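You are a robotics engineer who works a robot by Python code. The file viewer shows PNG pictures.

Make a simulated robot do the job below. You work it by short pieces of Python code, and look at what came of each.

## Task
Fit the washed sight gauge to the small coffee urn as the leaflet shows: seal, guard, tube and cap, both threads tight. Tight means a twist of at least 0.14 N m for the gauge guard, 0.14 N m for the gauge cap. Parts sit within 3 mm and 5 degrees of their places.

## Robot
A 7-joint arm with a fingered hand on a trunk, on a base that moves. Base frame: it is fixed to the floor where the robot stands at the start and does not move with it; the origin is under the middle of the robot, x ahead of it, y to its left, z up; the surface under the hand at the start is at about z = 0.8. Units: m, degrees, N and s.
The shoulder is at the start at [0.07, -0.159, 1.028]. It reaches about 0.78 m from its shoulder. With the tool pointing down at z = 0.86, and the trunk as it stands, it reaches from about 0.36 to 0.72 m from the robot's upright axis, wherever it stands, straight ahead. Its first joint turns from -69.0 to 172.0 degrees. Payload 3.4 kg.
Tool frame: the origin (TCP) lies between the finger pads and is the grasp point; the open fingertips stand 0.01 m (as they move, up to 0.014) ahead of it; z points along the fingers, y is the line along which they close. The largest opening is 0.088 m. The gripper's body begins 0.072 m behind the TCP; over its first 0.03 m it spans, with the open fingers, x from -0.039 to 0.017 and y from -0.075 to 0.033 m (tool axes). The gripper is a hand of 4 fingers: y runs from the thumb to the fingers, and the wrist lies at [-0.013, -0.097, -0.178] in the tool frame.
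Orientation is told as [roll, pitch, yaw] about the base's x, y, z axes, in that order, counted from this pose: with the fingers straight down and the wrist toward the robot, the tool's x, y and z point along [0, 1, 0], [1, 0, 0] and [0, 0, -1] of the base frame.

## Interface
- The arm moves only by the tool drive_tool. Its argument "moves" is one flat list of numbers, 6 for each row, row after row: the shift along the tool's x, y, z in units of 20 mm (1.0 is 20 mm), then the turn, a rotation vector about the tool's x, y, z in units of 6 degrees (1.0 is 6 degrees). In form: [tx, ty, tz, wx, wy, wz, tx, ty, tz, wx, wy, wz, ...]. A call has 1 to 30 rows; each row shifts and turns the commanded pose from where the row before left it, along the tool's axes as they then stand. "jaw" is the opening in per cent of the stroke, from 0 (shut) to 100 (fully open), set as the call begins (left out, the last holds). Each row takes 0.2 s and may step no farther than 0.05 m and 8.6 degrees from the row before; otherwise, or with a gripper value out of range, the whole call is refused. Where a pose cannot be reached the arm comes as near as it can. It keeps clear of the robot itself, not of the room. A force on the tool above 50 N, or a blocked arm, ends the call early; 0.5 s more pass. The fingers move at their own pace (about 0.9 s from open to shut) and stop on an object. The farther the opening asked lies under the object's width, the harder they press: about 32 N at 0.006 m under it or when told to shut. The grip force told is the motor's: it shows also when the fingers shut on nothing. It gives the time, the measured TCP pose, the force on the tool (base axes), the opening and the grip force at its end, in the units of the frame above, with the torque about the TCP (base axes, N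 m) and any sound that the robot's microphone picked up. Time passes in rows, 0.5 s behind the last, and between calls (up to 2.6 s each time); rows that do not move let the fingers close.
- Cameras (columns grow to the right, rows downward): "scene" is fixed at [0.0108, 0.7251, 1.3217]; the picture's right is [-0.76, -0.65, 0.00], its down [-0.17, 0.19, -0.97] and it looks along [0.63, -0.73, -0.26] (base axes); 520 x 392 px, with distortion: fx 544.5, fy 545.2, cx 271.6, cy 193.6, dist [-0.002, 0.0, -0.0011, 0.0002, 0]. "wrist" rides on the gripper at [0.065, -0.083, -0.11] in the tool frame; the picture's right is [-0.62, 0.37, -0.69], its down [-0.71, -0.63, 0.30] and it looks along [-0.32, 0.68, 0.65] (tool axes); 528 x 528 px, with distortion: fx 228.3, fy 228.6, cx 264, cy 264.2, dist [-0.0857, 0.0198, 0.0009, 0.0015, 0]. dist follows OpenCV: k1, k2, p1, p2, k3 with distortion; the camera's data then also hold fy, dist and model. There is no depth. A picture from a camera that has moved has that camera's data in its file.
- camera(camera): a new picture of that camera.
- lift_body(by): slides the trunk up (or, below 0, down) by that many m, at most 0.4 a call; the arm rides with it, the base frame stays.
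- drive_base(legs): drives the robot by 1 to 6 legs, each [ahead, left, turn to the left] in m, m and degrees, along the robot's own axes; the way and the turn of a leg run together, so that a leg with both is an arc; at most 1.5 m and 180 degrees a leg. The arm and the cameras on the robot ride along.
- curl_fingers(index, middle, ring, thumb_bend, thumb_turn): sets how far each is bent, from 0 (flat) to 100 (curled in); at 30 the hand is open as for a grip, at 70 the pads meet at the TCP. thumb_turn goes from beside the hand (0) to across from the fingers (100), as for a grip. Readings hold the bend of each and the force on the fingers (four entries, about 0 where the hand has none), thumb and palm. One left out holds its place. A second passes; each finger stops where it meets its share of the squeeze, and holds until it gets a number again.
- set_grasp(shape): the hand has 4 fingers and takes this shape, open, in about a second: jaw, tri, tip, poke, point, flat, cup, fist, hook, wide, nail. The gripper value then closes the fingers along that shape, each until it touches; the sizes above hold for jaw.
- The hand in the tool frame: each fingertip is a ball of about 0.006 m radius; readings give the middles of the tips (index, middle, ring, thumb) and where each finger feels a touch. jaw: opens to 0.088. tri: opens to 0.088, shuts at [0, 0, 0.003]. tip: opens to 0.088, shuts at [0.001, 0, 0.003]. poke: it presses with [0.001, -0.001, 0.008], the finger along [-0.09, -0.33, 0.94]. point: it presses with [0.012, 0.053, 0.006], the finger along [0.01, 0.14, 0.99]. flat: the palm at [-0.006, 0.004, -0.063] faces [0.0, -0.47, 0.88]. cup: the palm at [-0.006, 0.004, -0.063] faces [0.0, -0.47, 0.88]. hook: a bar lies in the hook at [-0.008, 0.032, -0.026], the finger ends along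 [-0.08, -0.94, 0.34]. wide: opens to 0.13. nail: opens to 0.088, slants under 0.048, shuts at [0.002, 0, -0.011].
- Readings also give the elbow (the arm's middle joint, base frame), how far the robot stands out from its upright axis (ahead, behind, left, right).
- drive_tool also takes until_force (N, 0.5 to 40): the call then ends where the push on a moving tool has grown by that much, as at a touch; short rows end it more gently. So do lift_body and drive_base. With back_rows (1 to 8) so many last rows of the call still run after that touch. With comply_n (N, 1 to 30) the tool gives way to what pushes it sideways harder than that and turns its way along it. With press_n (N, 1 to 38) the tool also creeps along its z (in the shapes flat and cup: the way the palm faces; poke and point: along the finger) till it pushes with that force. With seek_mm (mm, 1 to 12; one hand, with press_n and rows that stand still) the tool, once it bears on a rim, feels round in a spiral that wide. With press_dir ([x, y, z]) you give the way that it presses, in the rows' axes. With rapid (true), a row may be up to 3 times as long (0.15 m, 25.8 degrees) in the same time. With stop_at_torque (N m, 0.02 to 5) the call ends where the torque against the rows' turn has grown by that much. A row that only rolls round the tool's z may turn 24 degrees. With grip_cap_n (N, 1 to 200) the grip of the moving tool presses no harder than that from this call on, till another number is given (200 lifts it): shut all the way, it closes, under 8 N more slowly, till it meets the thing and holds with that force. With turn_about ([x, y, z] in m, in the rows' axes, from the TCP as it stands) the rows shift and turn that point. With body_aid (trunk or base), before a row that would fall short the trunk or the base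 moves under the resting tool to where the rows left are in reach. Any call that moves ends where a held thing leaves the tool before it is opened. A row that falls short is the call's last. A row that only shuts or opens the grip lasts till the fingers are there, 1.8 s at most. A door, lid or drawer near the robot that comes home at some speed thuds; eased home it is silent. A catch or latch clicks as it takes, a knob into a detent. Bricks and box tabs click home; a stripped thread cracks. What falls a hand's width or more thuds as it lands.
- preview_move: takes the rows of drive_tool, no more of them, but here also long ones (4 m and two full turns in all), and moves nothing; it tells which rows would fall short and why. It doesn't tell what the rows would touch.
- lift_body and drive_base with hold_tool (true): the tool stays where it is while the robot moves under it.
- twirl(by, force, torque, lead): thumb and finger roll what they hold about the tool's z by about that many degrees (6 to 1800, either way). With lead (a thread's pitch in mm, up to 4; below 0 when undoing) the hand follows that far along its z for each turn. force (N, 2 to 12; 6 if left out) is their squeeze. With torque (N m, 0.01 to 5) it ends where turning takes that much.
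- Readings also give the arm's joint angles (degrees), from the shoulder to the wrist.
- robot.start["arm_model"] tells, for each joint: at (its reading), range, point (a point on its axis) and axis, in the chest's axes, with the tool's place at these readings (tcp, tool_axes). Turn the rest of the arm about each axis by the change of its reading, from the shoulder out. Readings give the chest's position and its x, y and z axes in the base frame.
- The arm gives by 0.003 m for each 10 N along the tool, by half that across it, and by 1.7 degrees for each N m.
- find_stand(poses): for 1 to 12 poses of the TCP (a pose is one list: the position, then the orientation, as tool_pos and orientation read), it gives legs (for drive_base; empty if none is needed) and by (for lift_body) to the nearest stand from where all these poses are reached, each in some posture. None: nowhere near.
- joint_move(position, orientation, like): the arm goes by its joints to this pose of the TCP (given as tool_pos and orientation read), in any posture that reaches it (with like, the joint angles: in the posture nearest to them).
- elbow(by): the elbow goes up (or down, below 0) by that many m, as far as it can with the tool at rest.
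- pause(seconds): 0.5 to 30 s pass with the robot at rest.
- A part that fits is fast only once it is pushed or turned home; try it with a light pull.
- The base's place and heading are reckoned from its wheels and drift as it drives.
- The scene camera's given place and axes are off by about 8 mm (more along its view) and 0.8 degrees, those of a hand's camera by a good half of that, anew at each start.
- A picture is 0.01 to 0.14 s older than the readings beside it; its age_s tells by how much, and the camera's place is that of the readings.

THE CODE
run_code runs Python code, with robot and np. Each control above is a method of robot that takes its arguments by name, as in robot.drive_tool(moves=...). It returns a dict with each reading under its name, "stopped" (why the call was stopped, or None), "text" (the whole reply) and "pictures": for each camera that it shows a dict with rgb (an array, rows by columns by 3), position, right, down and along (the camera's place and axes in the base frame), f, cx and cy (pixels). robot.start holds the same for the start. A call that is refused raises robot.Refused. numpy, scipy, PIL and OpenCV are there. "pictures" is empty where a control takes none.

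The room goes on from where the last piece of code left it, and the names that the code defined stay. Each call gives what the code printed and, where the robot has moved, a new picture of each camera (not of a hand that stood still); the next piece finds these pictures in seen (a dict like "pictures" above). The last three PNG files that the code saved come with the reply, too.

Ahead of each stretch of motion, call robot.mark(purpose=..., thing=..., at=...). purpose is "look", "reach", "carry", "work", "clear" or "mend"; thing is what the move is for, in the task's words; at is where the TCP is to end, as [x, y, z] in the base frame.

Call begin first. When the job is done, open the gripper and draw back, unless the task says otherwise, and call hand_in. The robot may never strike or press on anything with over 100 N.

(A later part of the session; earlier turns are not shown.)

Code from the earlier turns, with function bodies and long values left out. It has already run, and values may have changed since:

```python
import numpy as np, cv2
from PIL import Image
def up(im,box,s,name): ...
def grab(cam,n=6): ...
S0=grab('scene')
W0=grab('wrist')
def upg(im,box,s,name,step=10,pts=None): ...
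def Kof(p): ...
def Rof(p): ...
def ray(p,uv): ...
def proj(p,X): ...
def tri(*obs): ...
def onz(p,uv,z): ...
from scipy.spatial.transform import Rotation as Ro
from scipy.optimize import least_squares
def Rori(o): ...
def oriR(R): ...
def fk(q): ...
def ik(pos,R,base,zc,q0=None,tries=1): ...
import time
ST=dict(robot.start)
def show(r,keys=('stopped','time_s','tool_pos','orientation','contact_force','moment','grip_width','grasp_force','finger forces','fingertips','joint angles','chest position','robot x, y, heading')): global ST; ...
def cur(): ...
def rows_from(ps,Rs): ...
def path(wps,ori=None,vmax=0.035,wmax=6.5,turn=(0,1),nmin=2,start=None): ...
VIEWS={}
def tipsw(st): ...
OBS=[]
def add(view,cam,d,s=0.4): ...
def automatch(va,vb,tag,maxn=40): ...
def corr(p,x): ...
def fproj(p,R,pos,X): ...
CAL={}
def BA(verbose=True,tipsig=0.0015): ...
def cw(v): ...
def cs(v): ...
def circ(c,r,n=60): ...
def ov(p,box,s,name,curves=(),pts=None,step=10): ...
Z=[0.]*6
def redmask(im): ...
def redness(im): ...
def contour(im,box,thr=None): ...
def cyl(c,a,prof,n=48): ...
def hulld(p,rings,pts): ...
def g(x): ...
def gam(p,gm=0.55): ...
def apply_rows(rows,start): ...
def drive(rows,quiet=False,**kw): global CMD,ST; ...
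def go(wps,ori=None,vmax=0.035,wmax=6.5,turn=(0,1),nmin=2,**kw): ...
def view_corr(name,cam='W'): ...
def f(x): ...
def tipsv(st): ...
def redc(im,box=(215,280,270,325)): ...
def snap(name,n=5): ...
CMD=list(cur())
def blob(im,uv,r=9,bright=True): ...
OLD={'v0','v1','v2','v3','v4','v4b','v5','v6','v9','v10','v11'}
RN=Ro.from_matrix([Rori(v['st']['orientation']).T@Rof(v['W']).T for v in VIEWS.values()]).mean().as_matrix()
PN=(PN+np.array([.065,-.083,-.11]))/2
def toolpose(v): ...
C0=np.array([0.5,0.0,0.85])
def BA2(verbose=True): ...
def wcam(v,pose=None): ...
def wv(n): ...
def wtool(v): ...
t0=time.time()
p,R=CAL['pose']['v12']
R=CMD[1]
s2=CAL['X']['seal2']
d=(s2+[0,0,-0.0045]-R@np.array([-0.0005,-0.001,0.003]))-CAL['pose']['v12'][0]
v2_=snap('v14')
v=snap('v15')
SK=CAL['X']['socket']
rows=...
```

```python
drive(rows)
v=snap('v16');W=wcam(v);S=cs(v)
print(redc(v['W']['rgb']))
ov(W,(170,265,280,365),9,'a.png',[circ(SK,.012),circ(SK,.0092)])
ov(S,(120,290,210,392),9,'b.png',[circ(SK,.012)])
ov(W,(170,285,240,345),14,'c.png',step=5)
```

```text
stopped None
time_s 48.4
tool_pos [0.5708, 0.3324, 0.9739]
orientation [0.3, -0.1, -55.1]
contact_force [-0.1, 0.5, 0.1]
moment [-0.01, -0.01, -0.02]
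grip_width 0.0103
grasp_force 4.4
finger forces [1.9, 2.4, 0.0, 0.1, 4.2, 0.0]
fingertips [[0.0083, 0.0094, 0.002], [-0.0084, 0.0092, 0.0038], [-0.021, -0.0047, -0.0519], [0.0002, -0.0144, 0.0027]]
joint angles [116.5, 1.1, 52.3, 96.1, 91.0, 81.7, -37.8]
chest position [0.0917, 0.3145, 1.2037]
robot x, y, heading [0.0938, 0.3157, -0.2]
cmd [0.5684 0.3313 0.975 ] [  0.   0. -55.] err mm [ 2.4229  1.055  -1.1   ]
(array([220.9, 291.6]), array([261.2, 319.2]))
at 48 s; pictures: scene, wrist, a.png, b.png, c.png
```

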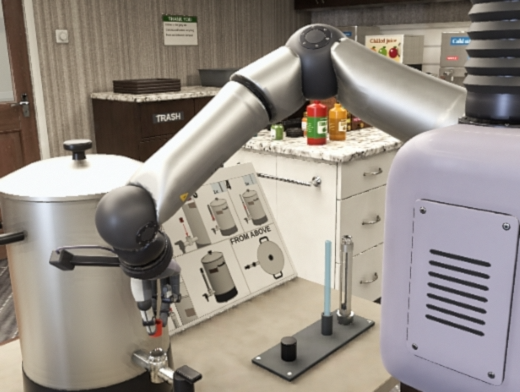

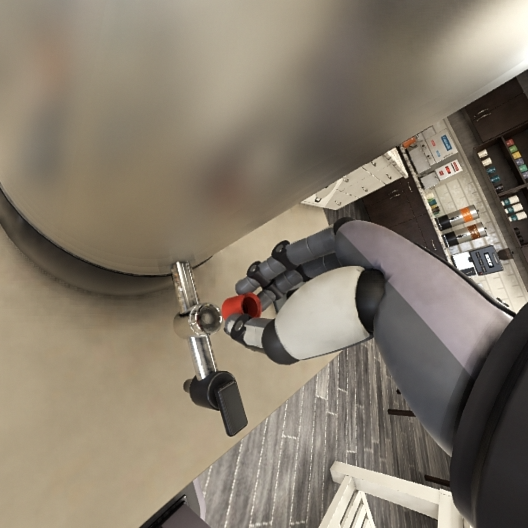

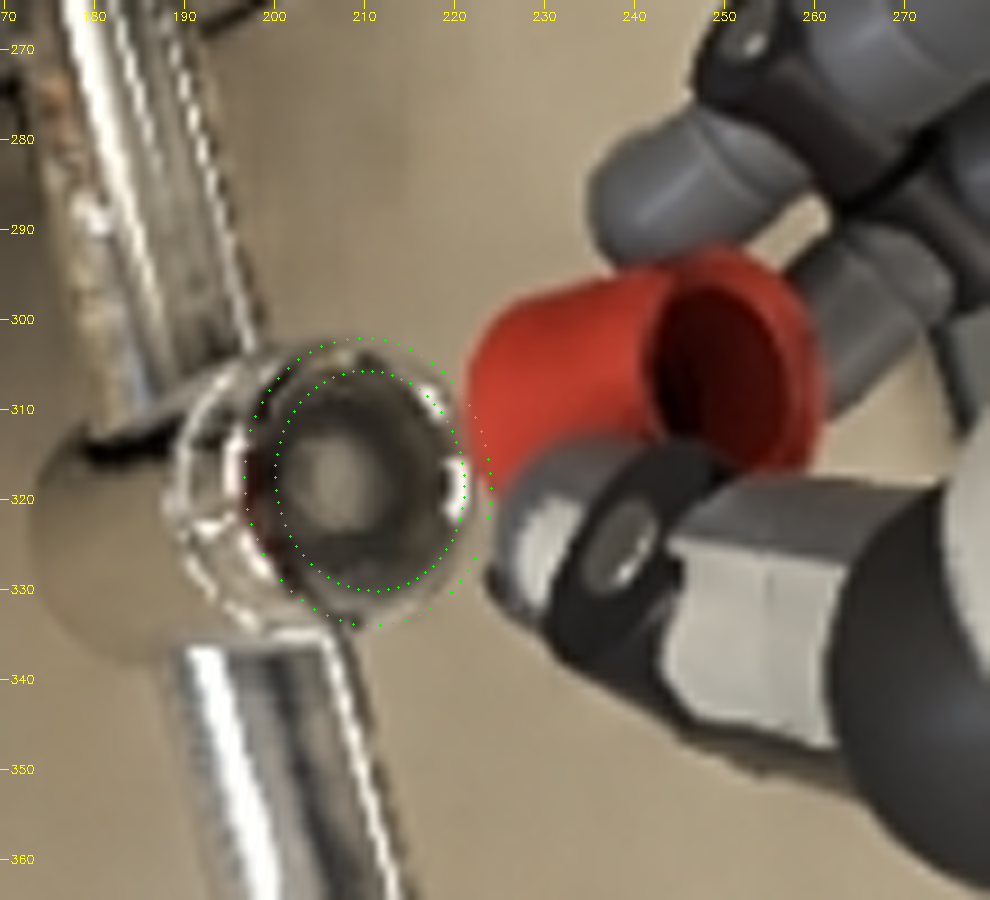

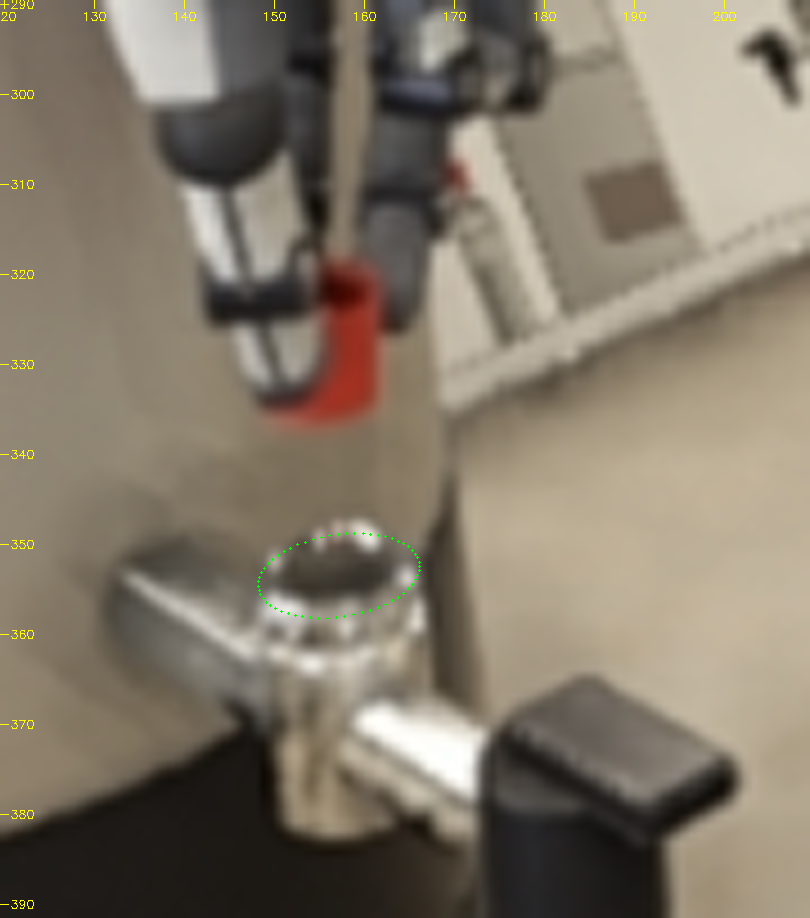

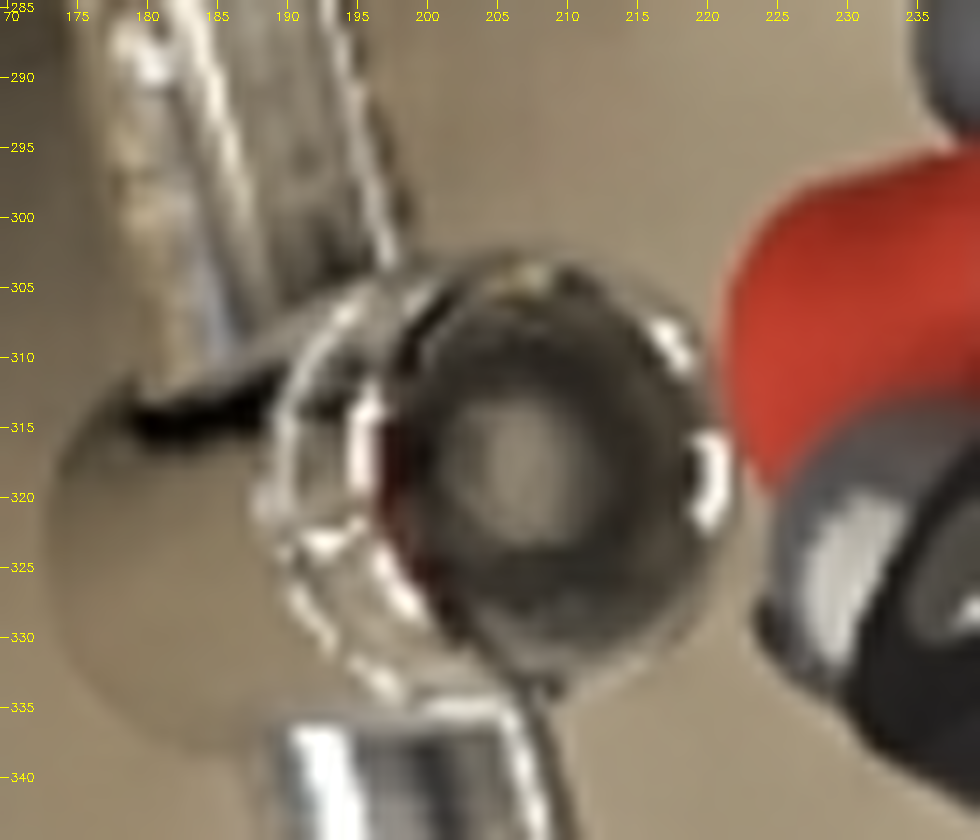

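```python
OBS[:]=[o for o in OBS if not(o[2]=='socket' and o[1]=='S')]
add('v0','S',dict(socket=(156.8,352.9)),0.4);add('v16','W',dict(socket=(208.8,318.3)),0.5)
for n in('v13','v14','v15'):
    W=wcam(VIEWS[n])
    for k in ('screwA','screwB','dot'):
        p_=proj(W,CAL['X'][k])[0];b=blob(W['rgb'],p_,13 if k!='dot' else 8,k!='dot');add(n,'W',{k:b},0.5)
add('v13','W',dict(seal2=(250.3,306.2)),0.6)
add('v16','S',{'#1':(163.2,322.6),'#3':(150.9,330.3)},0.7)
BA2()
v=VIEWS['v16'];WT=wtool(v);p,R=CAL['pose']['v16'];S=cs(v)
cW=contour(v['W']['rgb'],(215,285,268,325),0.23)
keep=~((cW[:,1]>311.5)&(cW[:,0]>224.5)&(cW[:,0]<255));cW=cW[keep]
cS=contour(v['S']['rgb'],(145,315,168,340),0.21);cS=cS[(cS[:,0]>158)|(cS[:,1]>335)]
def f(x,useS=1):
    r=cyl([x[0],x[1],x[2]],[x[3],x[4],1],[(-.009,.009),(.009,.009)])
    return np.r_[hulld(WT,r,cW)/1.0,useS*hulld(S,[p+q@R.T for q in r],cS)/1.0,(x[2]-0.0071)/0.0003,x[3]/0.03,x[4]/0.03]
for u in (0,1):
    s_=least_squares(f,[0,-.002,.007,0,0],x_scale=[.001]*3+[.03]*2,args=(u,));print(u,s_.x,np.std(s_.fun))
x=s_.x;SB=x[:3]+0.009*np.array([x[3],x[4],1])
print('seal bottom world',p+R@SB,'socket',CAL['X']['socket'],'pose',p)
r=cyl(x[:3],[x[3],x[4],1],[(-.009,.009),(.009,.009)])
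SK=CAL['X']['socket']
ov(wv('v16'),(180,280,270,345),11,'a.png',[circ(SK,.012),circ(SK,.0095)]+[p+q@R.T for q in r])
ov(S,(135,310,180,370),16,'b.png',[circ(SK,.012)]+[p+q@R.T for q in r])
```

```text
W [4.0644 1.2408 8.4861] [0.4299 0.0615 0.1908] sd [0.6262 0.6455 0.7822] [0.0994 0.0947 0.1109]
S [-1.5268 -3.257  -1.9583] [-0.2429  0.3802 -0.566 ]
tip [-0.0589  0.396   0.0288 -0.2278 -0.0387  0.4129] cost 24.912281997659942 stand [0.9517 1.7601 0.2613] [-0.0073  0.0024 -0.1162]
cA [0.5995 0.1164 0.8069] [1.7 1.  2. ]
cB [0.5109 0.1182 0.8061] [1.1 0.9 1.9]
cC [ 0.5067 -0.1429  0.8042] [2.2 4.1 4. ]
captop [0.5517 0.0709 0.8426] [0.9 0.7 0.8]
dot [ 0.8029 -0.1693  0.8607] [2.  1.4 0.9]
guardtop [ 0.548  -0.0996  0.986 ] [1.3 1.4 0.8]
knob [0.73   0.3273 1.2042] [2.1 1.3 1.4]
screwA [0.5909 0.1077 0.8093] [0.9 0.7 0.8]
screwB [0.5189 0.1094 0.8092] [0.8 0.7 0.7]
screwC [ 0.5129 -0.1324  0.8086] [1.2 1.9 1.9]
seal2 [ 0.4669 -0.0091  0.8179] [0.9 0.8 0.9]
sealtop [0.5346 0.0265 0.8258] [1.  0.9 1.3]
socket [0.569  0.3321 0.9287] [0.8 0.9 1.2]
tubetop [ 0.5503 -0.0413  0.993 ] [1.1 0.9 0.8]
[('v0', 'W', '#3', array([0.6, 2.3])), ('v2', 'W', '#3', array([-1.4, -0.2])), ('v5', 'W', '#0', array([-0.6,  1.3]))]
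0 [-0.0003 -0.001   0.0071  0.0068  0.0018] 0.4377377369803728
1 [-0.0005 -0.0009  0.0072  0.0197 -0.0135] 0.5027829657831568
seal bottom world [0.5698 0.332  0.9584] socket [0.569  0.3321 0.9287] pose [0.5705 0.3313 0.9747]
at 48 s; pictures: a.png, b.png
```

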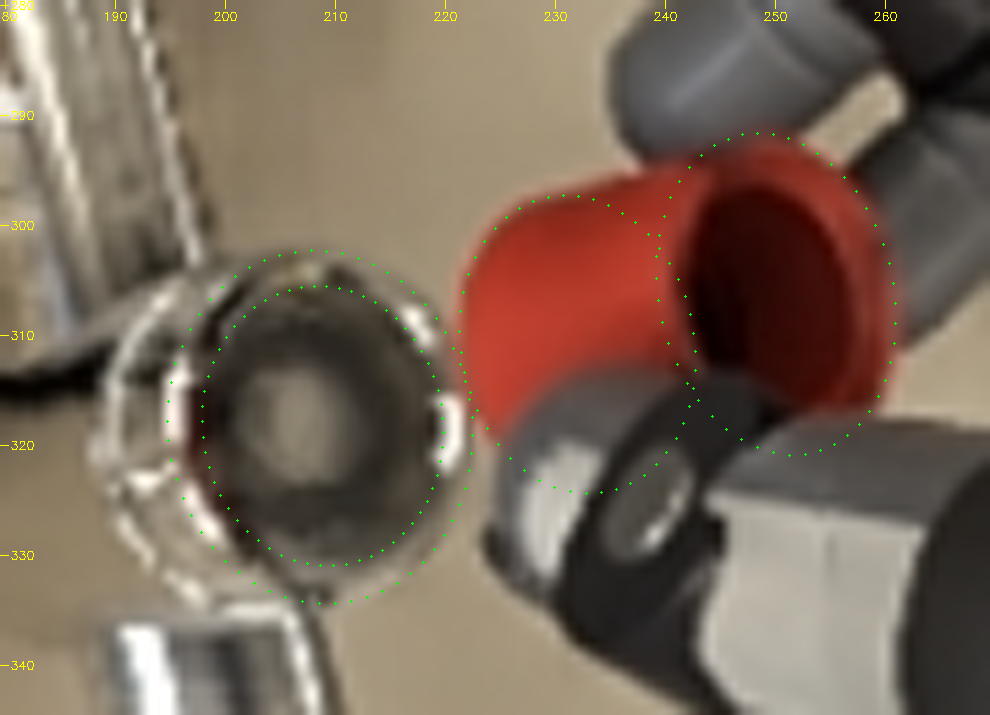

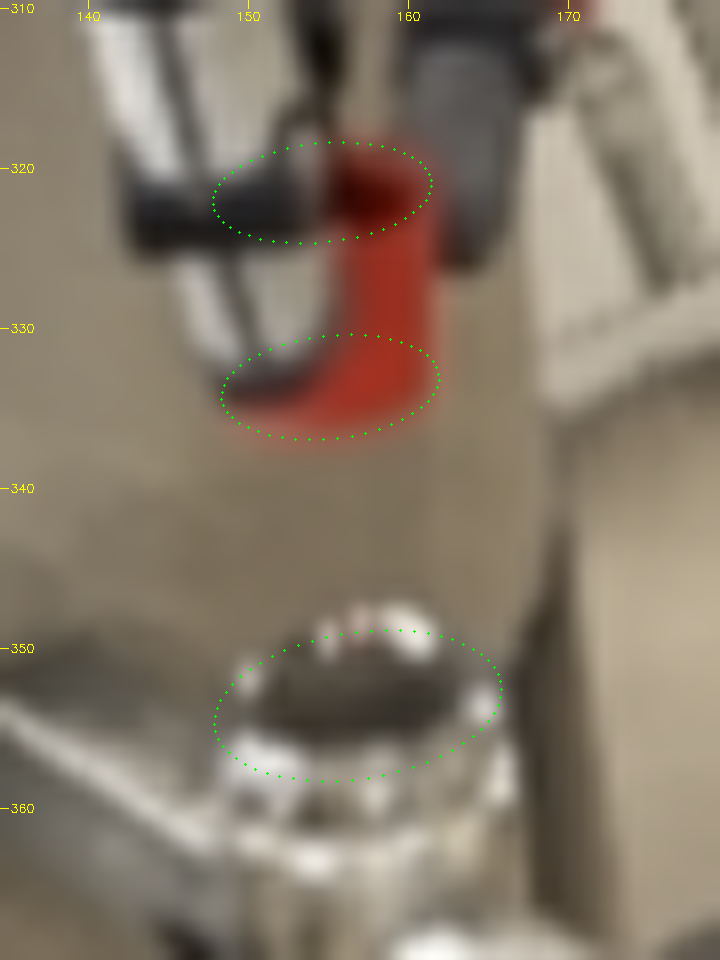

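```python
robot.mark(purpose='carry',thing='seal',at=[0.5695,0.332,0.939])
go([CMD[0]+[-0.0008,0.0004,-0.0255]],None,vmax=0.008)
v=snap('v17');p,R=toolpose(v);print(p,'seal bottom',p+R@SB)
ov(wcam(v),(190,280,270,345),12,'a.png',[circ(SK,.012)]+[p+q@R.T for q in r])
ov(cs(v),(135,320,180,375),16,'b.png',[circ(SK,.012)]+[p+q@R.T for q in r])
```

```text
stopped None
time_s 50.3
tool_pos [0.5693, 0.3321, 0.9501]
orientation [0.3, -0.1, -55.1]
contact_force [0.2, -0.1, 0.2]
moment [-0.05, 0.0, 0.0]
grip_width 0.0103
grasp_force 4.1
finger forces [1.8, 2.4, 0.0, 0.0, 4.3, 0.1]
fingertips [[0.0083, 0.0094, 0.002], [-0.0084, 0.0092, 0.0038], [-0.021, -0.0047, -0.0519], [0.0002, -0.0144, 0.0027]]
joint angles [113.6, -0.2, 50.5, 95.0, 89.0, 79.9, -35.9]
chest position [0.0918, 0.3146, 1.2037]
robot x, y, heading [0.0938, 0.3157, -0.2]
cmd [0.5676 0.3317 0.9495] [  0.   0. -55.] err mm [1.7229 0.355  0.6   ]
[0.5702 0.3315 0.9496] seal bottom [0.5694 0.3322 0.9334]
at 50 s; pictures: scene, wrist, a.png, b.png
```

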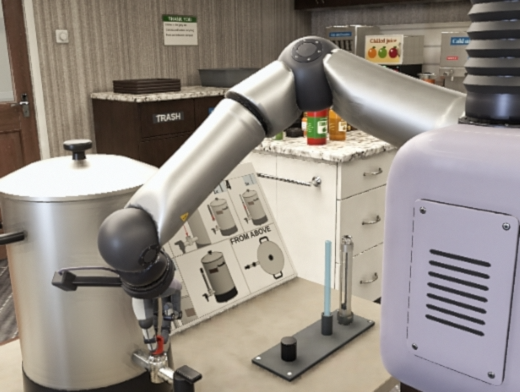

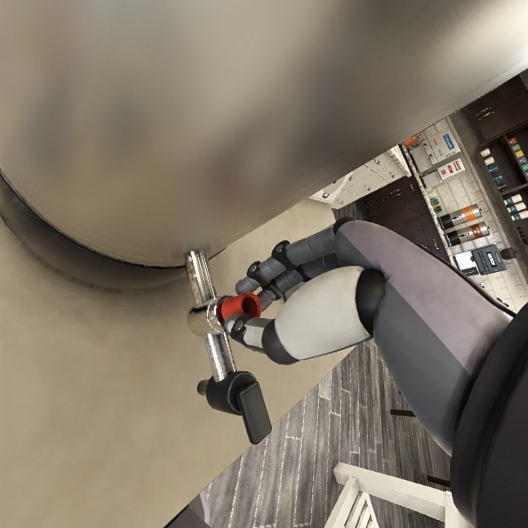

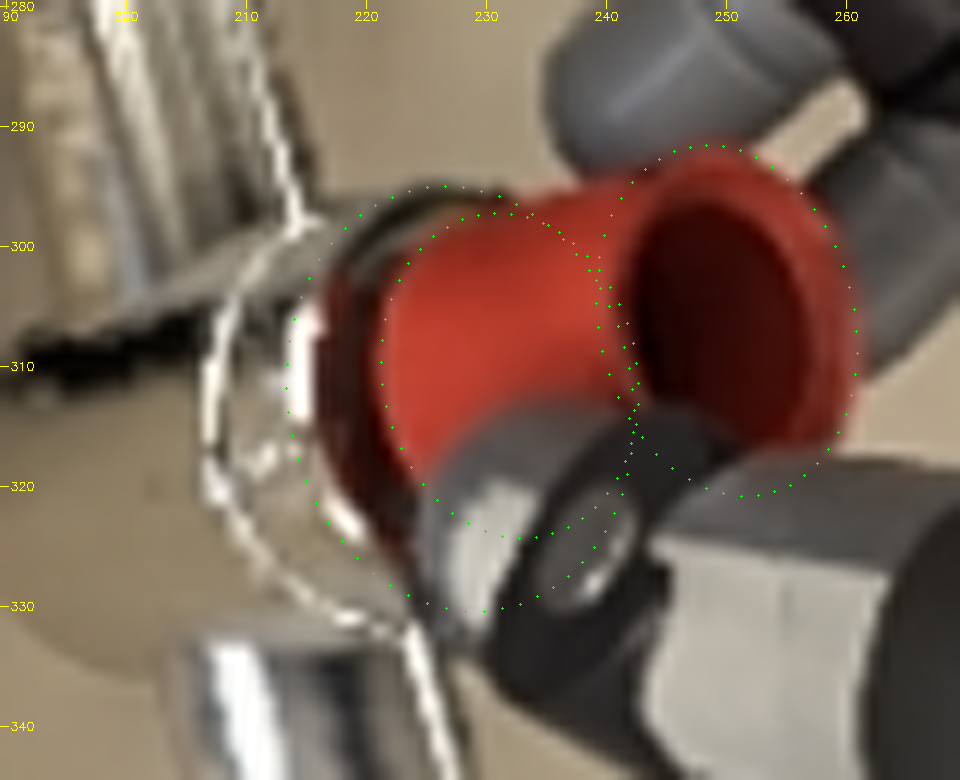

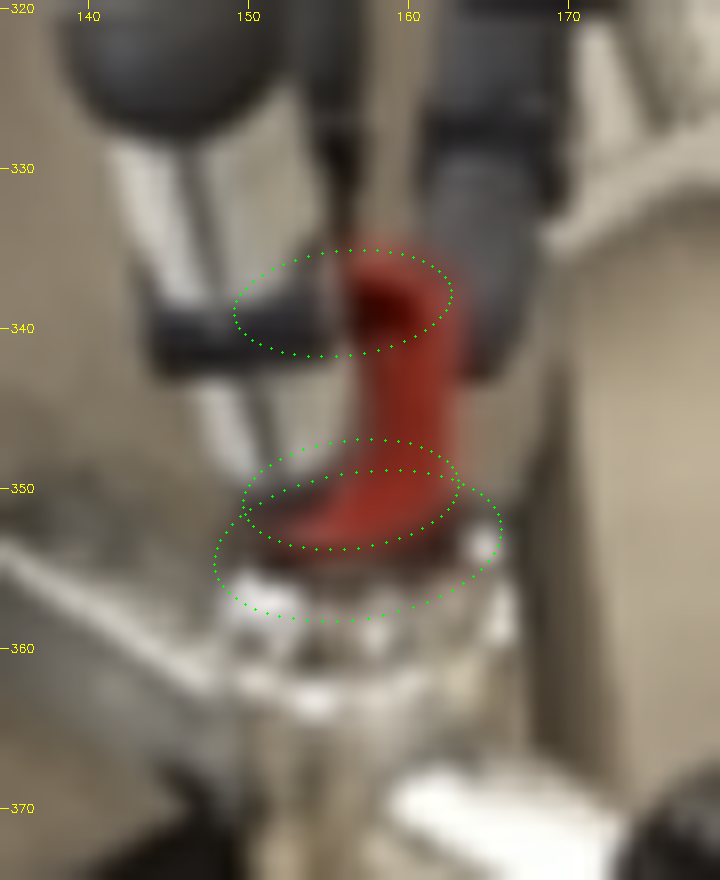

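```python
def down(d,step=0.002,**kw):
    n=int(np.ceil(abs(d)/step-1e-9));R=CMD[1]
    return drive(list(np.r_[R.T@np.array([0,0,-d/n])/0.02,0,0,0])*n,**kw)
down(0.011,0.0016,until_force=2.5)
v=snap('v18');p,R=toolpose(v);print(p,'seal bottom',p+R@SB)
ov(wcam(v),(190,280,270,345),12,'a.png',[circ(SK,.012)]+[p+q@R.T for q in r])
ov(cs(v),(135,320,180,375),16,'b.png')
```

```text
stopped stopped in row 6: the force on the tool changed by as much as was asked; the commanded pose now lies on the row's line, as far along as the tool got
time_s 52.1
tool_pos [0.5709, 0.3325, 0.943]
orientation [0.3, -0.1, -55.1]
contact_force [0.8, -0.6, 0.0]
moment [0.01, 0.0, 0.02]
grip_width 0.01
grasp_force 4.4
finger forces [2.2, 2.8, 0.0, 0.0, 3.7, 0.0]
fingertips [[0.0079, 0.0083, 0.0034], [-0.0078, 0.0093, 0.0031], [-0.021, -0.0047, -0.0519], [0.0002, -0.0144, 0.0027]]
joint angles [112.8, -0.6, 50.1, 94.7, 88.6, 79.5, -35.5]
chest position [0.0919, 0.3144, 1.2036]
robot x, y, heading [0.0938, 0.3156, -0.2]
cmd [0.5709 0.3325 0.943 ] [  0.3  -0.1 -55.1] err mm [0. 0. 0.]
[0.5706 0.331  0.9436] seal bottom [0.5699 0.3318 0.9274]
at 52 s; pictures: scene, wrist, a.png, b.png
```

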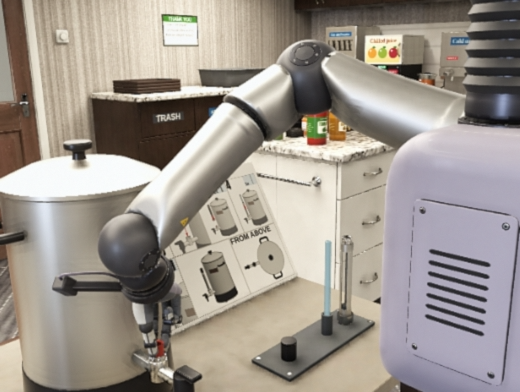

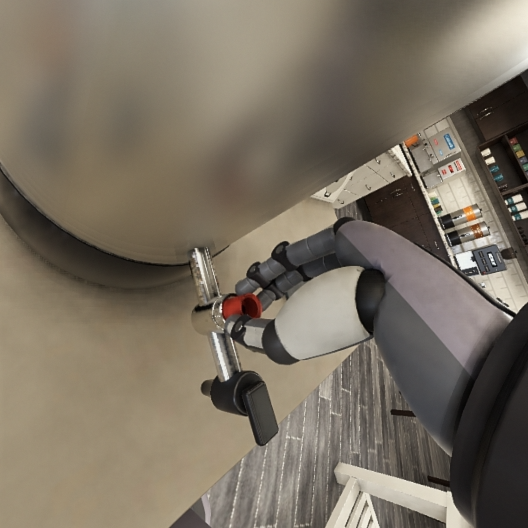

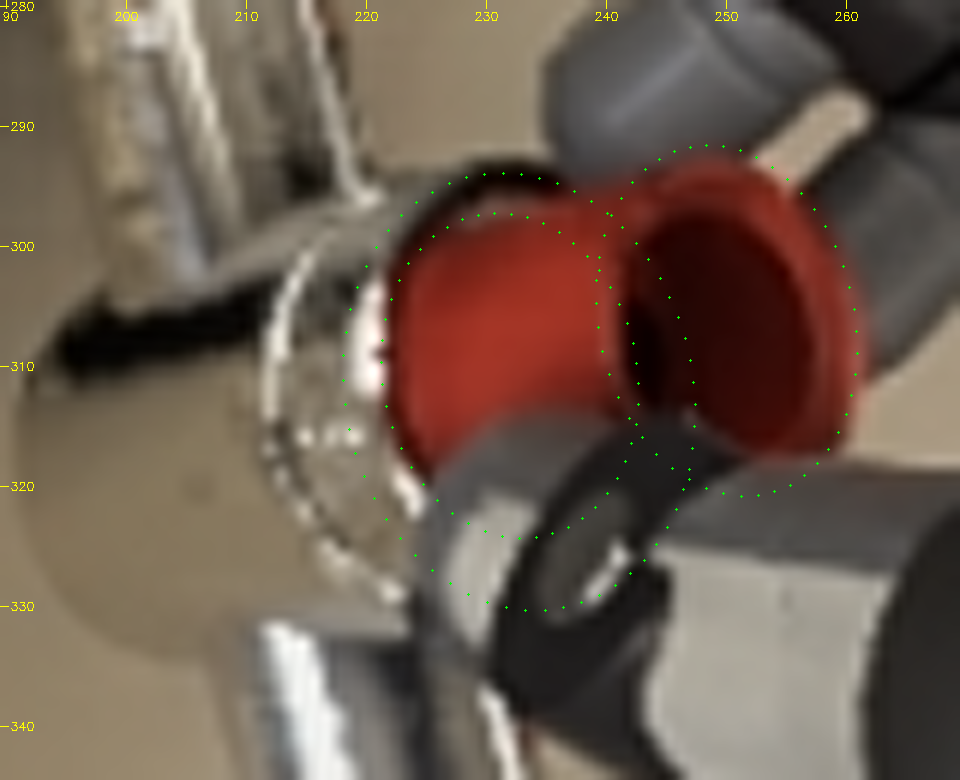

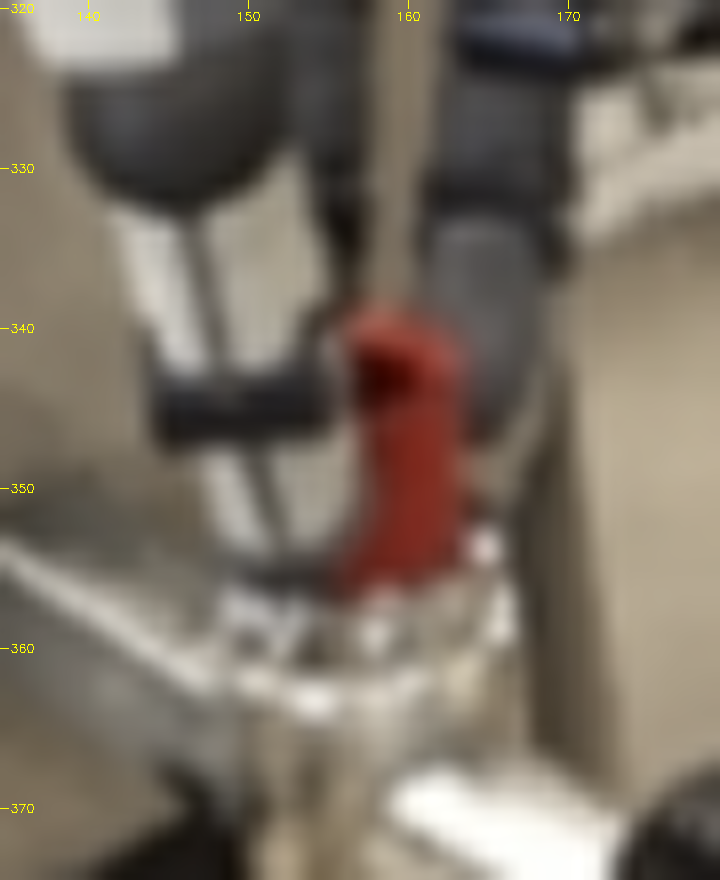

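```python
R=CMD[1]
rows=[0,0.0006/0.02,0.0005/0.02,0,0,0]+[0,0,0.0012/0.02,0,0,0]*4+Z*2
drive(rows,until_force=4.5)
v=snap('v19');p,R=toolpose(v);print(p,'seal bottom',p+R@SB)
ov(wcam(v),(190,280,270,345),12,'a.png',[circ(SK,.012)]+[p+q@R.T for q in r])
ov(cs(v),(135,320,180,375),16,'b.png')
```

```text
stopped None
time_s 53.6
tool_pos [0.5697, 0.332, 0.9393]
orientation [0.5, -0.2, -55.0]
contact_force [1.2, 0.3, 2.7]
moment [-0.07, 0.02, -0.02]
grip_width 0.0103
grasp_force 4.1
finger forces [2.0, 6.0, 0.1, 0.0, 4.4, 0.1]
fingertips [[0.0079, 0.0083, 0.0034], [-0.0075, 0.0084, 0.0032], [-0.021, -0.0047, -0.0519], [0.0002, -0.0144, 0.0027]]
joint angles [112.3, -0.8, 49.7, 94.4, 88.1, 79.2, -35.2]
chest position [0.0916, 0.3145, 1.2037]
robot x, y, heading [0.0938, 0.3157, -0.2]
cmd [0.5713 0.332  0.9377] [  0.3  -0.1 -55.1] err mm [-1.5713 -0.0162  1.5989]
[0.5702 0.3317 0.9396] seal bottom [0.5695 0.3324 0.9234]
at 54 s; pictures: scene, wrist, a.png, b.png
```

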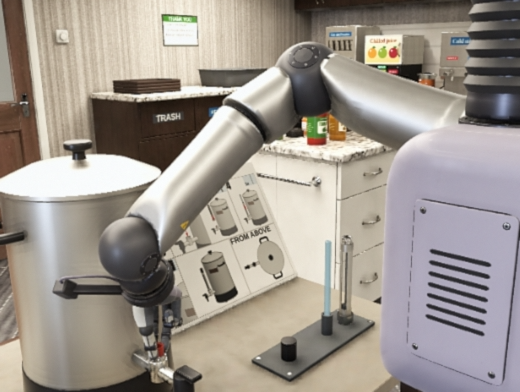

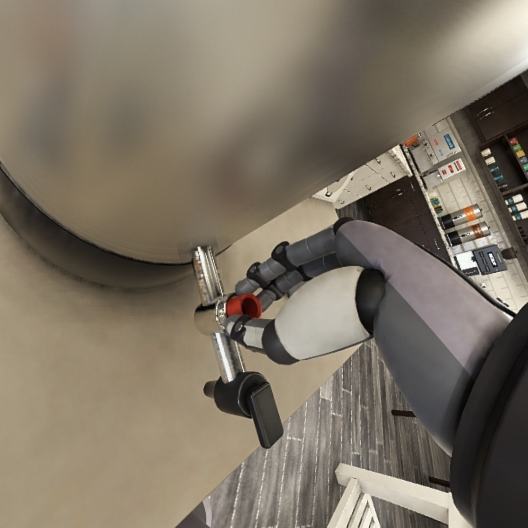

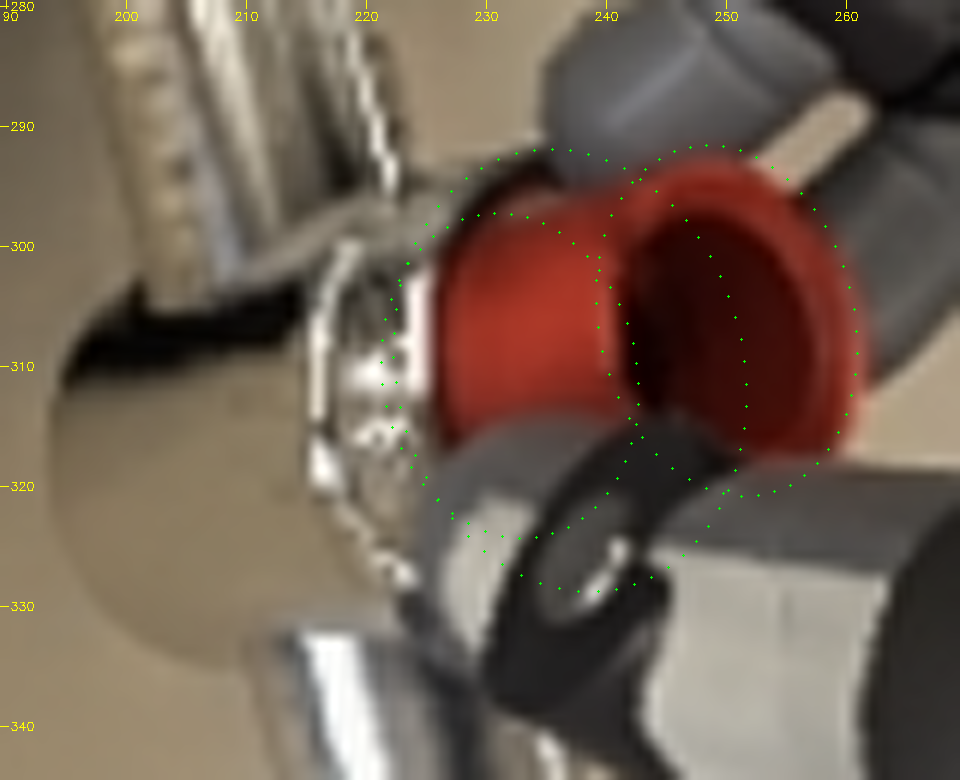

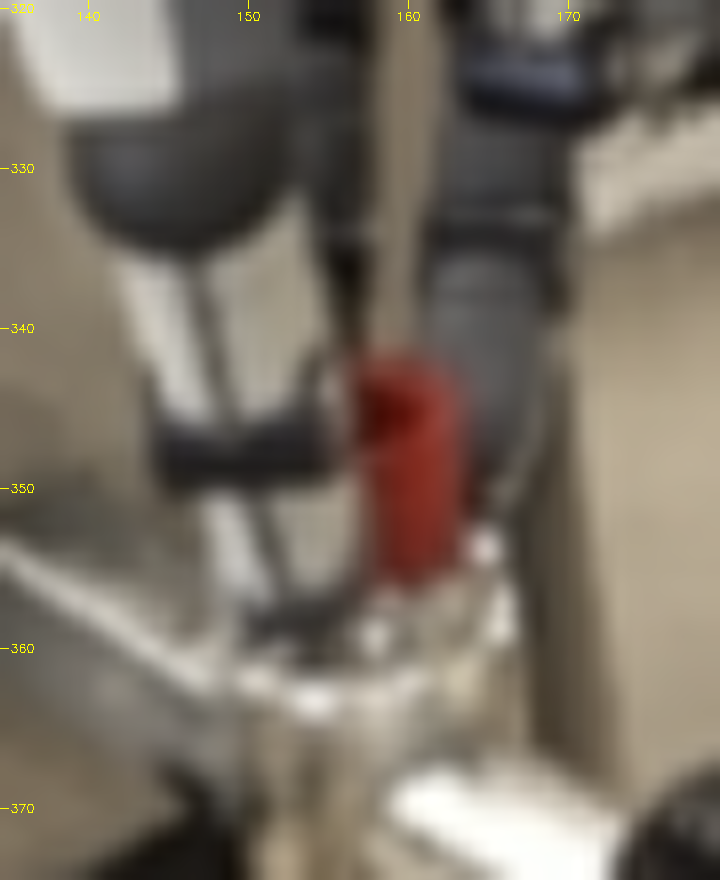

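```python
robot.mark(purpose='work',thing='seal',at=[0.5695,0.332,0.945])
drive([0,0,-0.001/0.02,0,0,0]+Z+[0,0,-0.005/0.02,0,0,0]*4,jaw=29)
v=snap('v20');p,R=toolpose(v);print(p)
ov(wcam(v),(180,280,260,345),12,'a.png',[circ(SK,.012)])
ov(cs(v),(135,320,180,375),16,'b.png')
```

```text
stopped None
time_s 55.8
tool_pos [0.5695, 0.3325, 0.9594]
orientation [0.4, -0.1, -55.1]
contact_force [0.2, 0.3, -0.2]
moment [-0.02, -0.02, 0.01]
grip_width 0.0256
grasp_force 0.0
finger forces [0.0, 0.0, 0.0, 0.0, 0.0, 0.1]
fingertips [[0.008, 0.0195, 0.0028], [-0.0082, 0.0183, 0.0037], [-0.0212, -0.0054, -0.0468], [0.0001, -0.0202, 0.0027]]
joint angles [114.7, 0.3, 51.2, 95.5, 89.8, 80.5, -36.6]
chest position [0.0918, 0.3146, 1.2037]
robot x, y, heading [0.0938, 0.3157, -0.2]
cmd [0.5712 0.332  0.9587] [  0.3  -0.1 -55.1] err mm [-1.6602  0.5167  0.6992]
[0.5698 0.3318 0.9592]
at 56 s; pictures: scene, wrist, a.png, b.png
```

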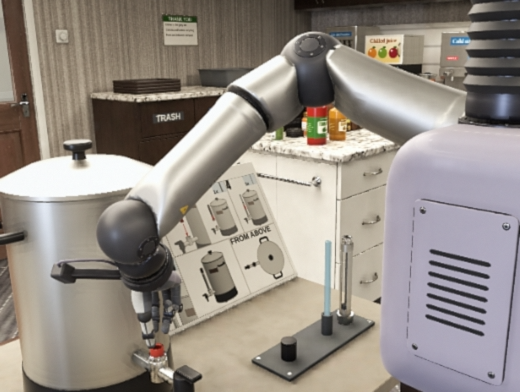

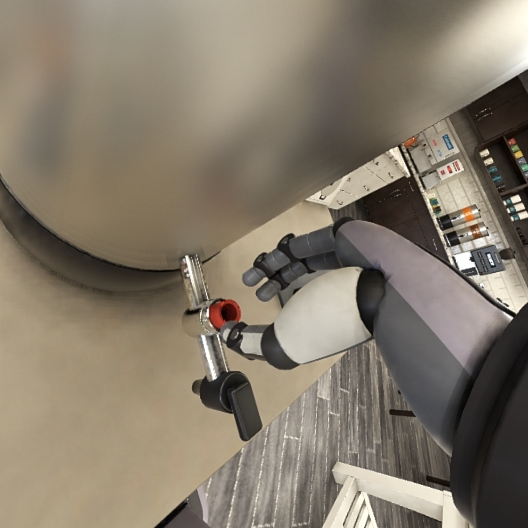

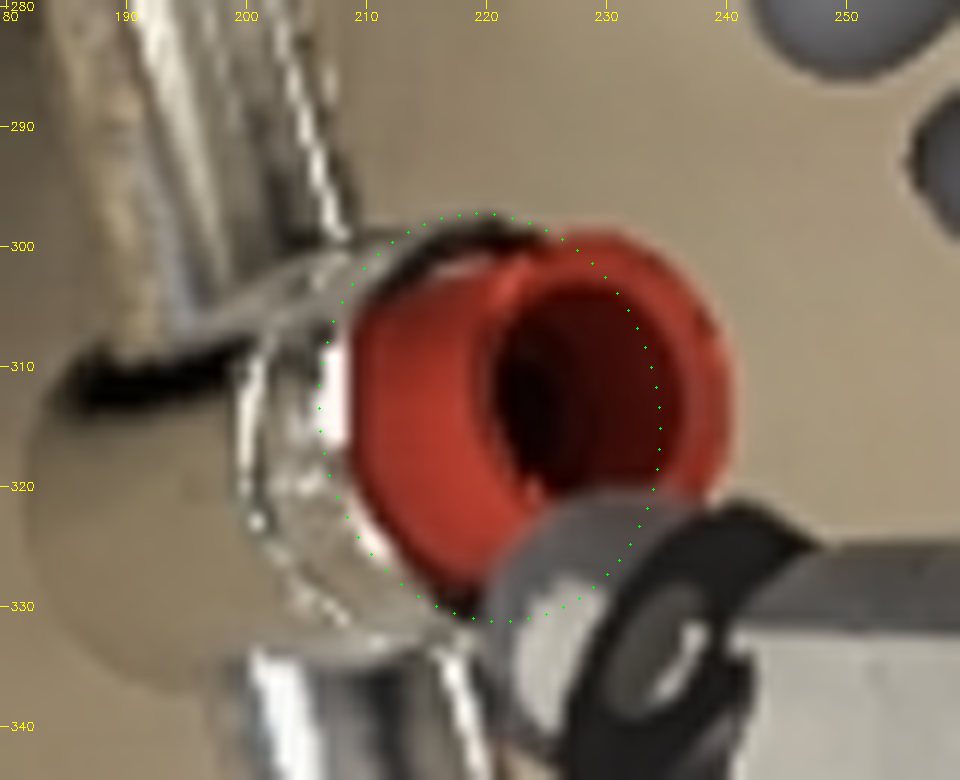

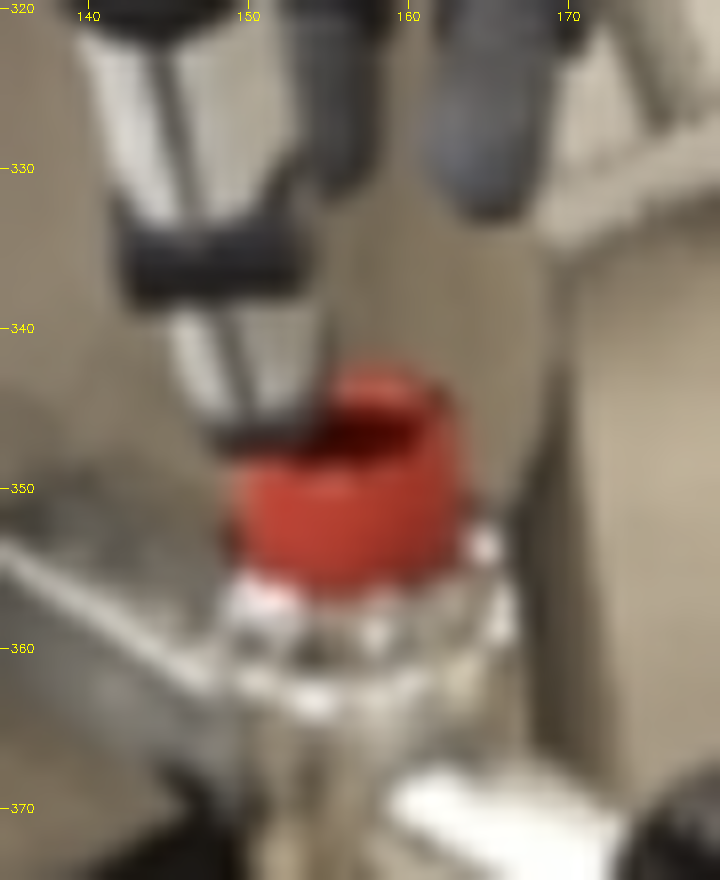

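```python
def sealtop(v,box=(195,285,250,335)):
    W=wcam(v);c=contour(v['W']['rgb'],box,0.23);return c.max(0)[0]
drive(Z,jaw=3,quiet=True);print(ST['fingertips'])
down(0.022,0.002,until_force=8)
v=snap('v21');p,R=toolpose(v);print(p)
ov(wcam(v),(190,280,270,345),12,'a.png',[circ(SK,.012)])
ov(cs(v),(135,320,180,375),16,'b.png')
```

```text
[[0.0066, 0.0075, 0.0034], [-0.008, 0.0071, 0.0037], [-0.0204, -0.0061, -0.0459], [0.0, -0.007, 0.0019]]
stopped stopped in row 10: the force on the tool changed by as much as was asked; the commanded pose now lies on the row's line, as far along as the tool got
time_s 59.9
tool_pos [0.5702, 0.3307, 0.95]
orientation [0.4, -0.2, -55.1]
contact_force [-0.3, 0.0, 4.1]
moment [-0.04, 0.01, 0.01]
grip_width 0.002
grasp_force 0.0
finger forces [0.0, 3.9, 0.0, 0.0, 0.1, 0.0]
fingertips [[0.0075, 0.0085, 0.0026], [-0.0072, 0.0066, 0.0036], [-0.0204, -0.0061, -0.0459], [-0.0004, -0.0083, 0.003]]
joint angles [113.6, -0.2, 50.4, 95.2, 89.0, 79.9, -35.8]
chest position [0.0912, 0.3143, 1.2036]
robot x, y, heading [0.0938, 0.3156, -0.2]
cmd [0.5702 0.3307 0.95  ] [  0.4  -0.2 -55.1] err mm [0. 0. 0.]
[0.5695 0.3303 0.9502]
at 60 s; pictures: scene, wrist, a.png, b.png
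```

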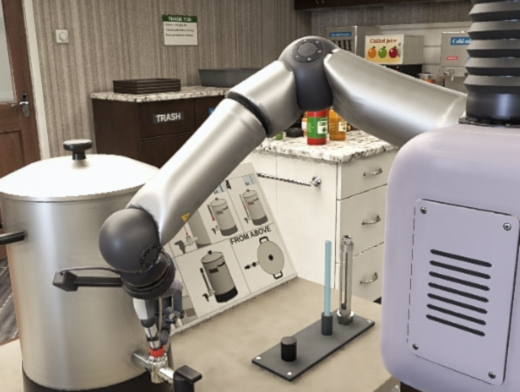

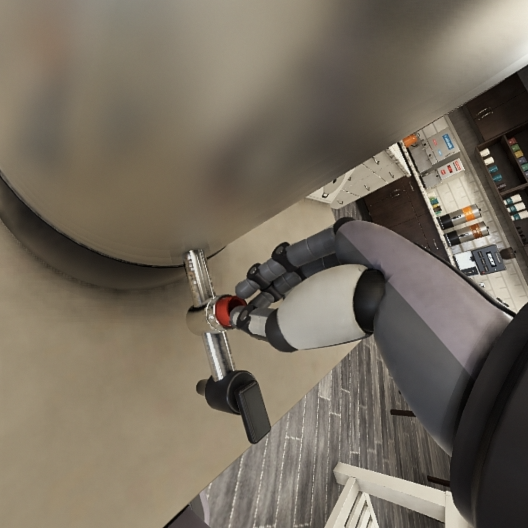

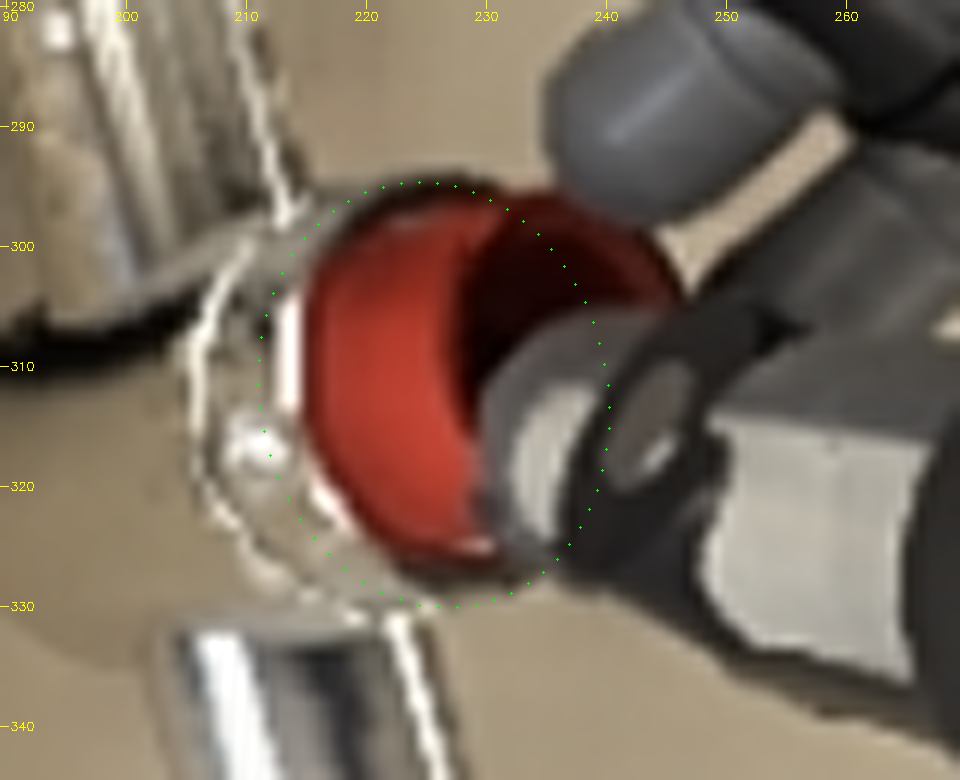

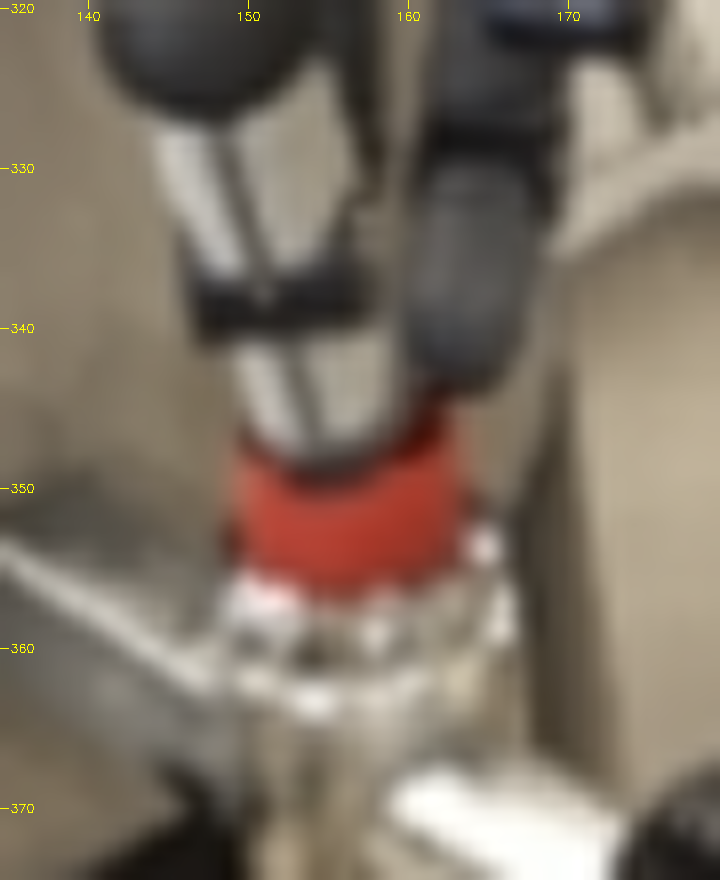

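```python
# rectify the leaflet from several wrist views
X=CAL['X']
cr={}
cr['TL']=tri((wv('v1'),(317.5,58.5)),(wv('v0'),(258,160)))[0]
cr['BL']=tri((wv('v2'),(222,94.5)),(wv('v1'),(189.5,171.5)),(wv('v4'),(187.5,142.5)))[0]
print(cr,X['dot'])
e2=cr['TL']-cr['BL'];Hh=np.linalg.norm(e2);e2/=Hh
e1=X['dot']-cr['BL'];e1-=e2*(e1@e2);e1/=np.linalg.norm(e1);print(e1,e2,Hh)
def rect(W,u0,u1,w0,w1,s):
    uu,ww=np.meshgrid(np.arange(u0,u1,1/s),np.arange(w1,w0,-1/s))
    Pp=cr['BL']+uu[...,None]*e1+ww[...,None]*e2
    uv=fproj(W,Rof(W),W['position'],Pp.reshape(-1,3)).reshape(*uu.shape,2).astype(np.float32)
    return cv2.remap(W['rgb'],uv[...,0],uv[...,1],cv2.INTER_CUBIC)
ims=[rect(wv(n),0.09,0.30,0.11,0.19,4500) for n in ('v2','v9','v3')]
Image.fromarray(np.vstack(ims)).save('a.png')
ims=[rect(wv(n),0.0,0.40,0.0,0.13,2600) for n in ('v9','v12')]
Image.fromarray(np.vstack(ims)).save('b.png')
```

```text
{'TL': array([0.9304, 0.1837, 1.0656]), 'BL': array([0.7839, 0.1869, 0.8005])} [ 0.8029 -0.1693  0.8607]
[-0.0357 -0.9993  0.0079] [ 0.4837 -0.0104  0.8752] 0.30289776838652743
at 60 s; pictures: a.png, b.png
```

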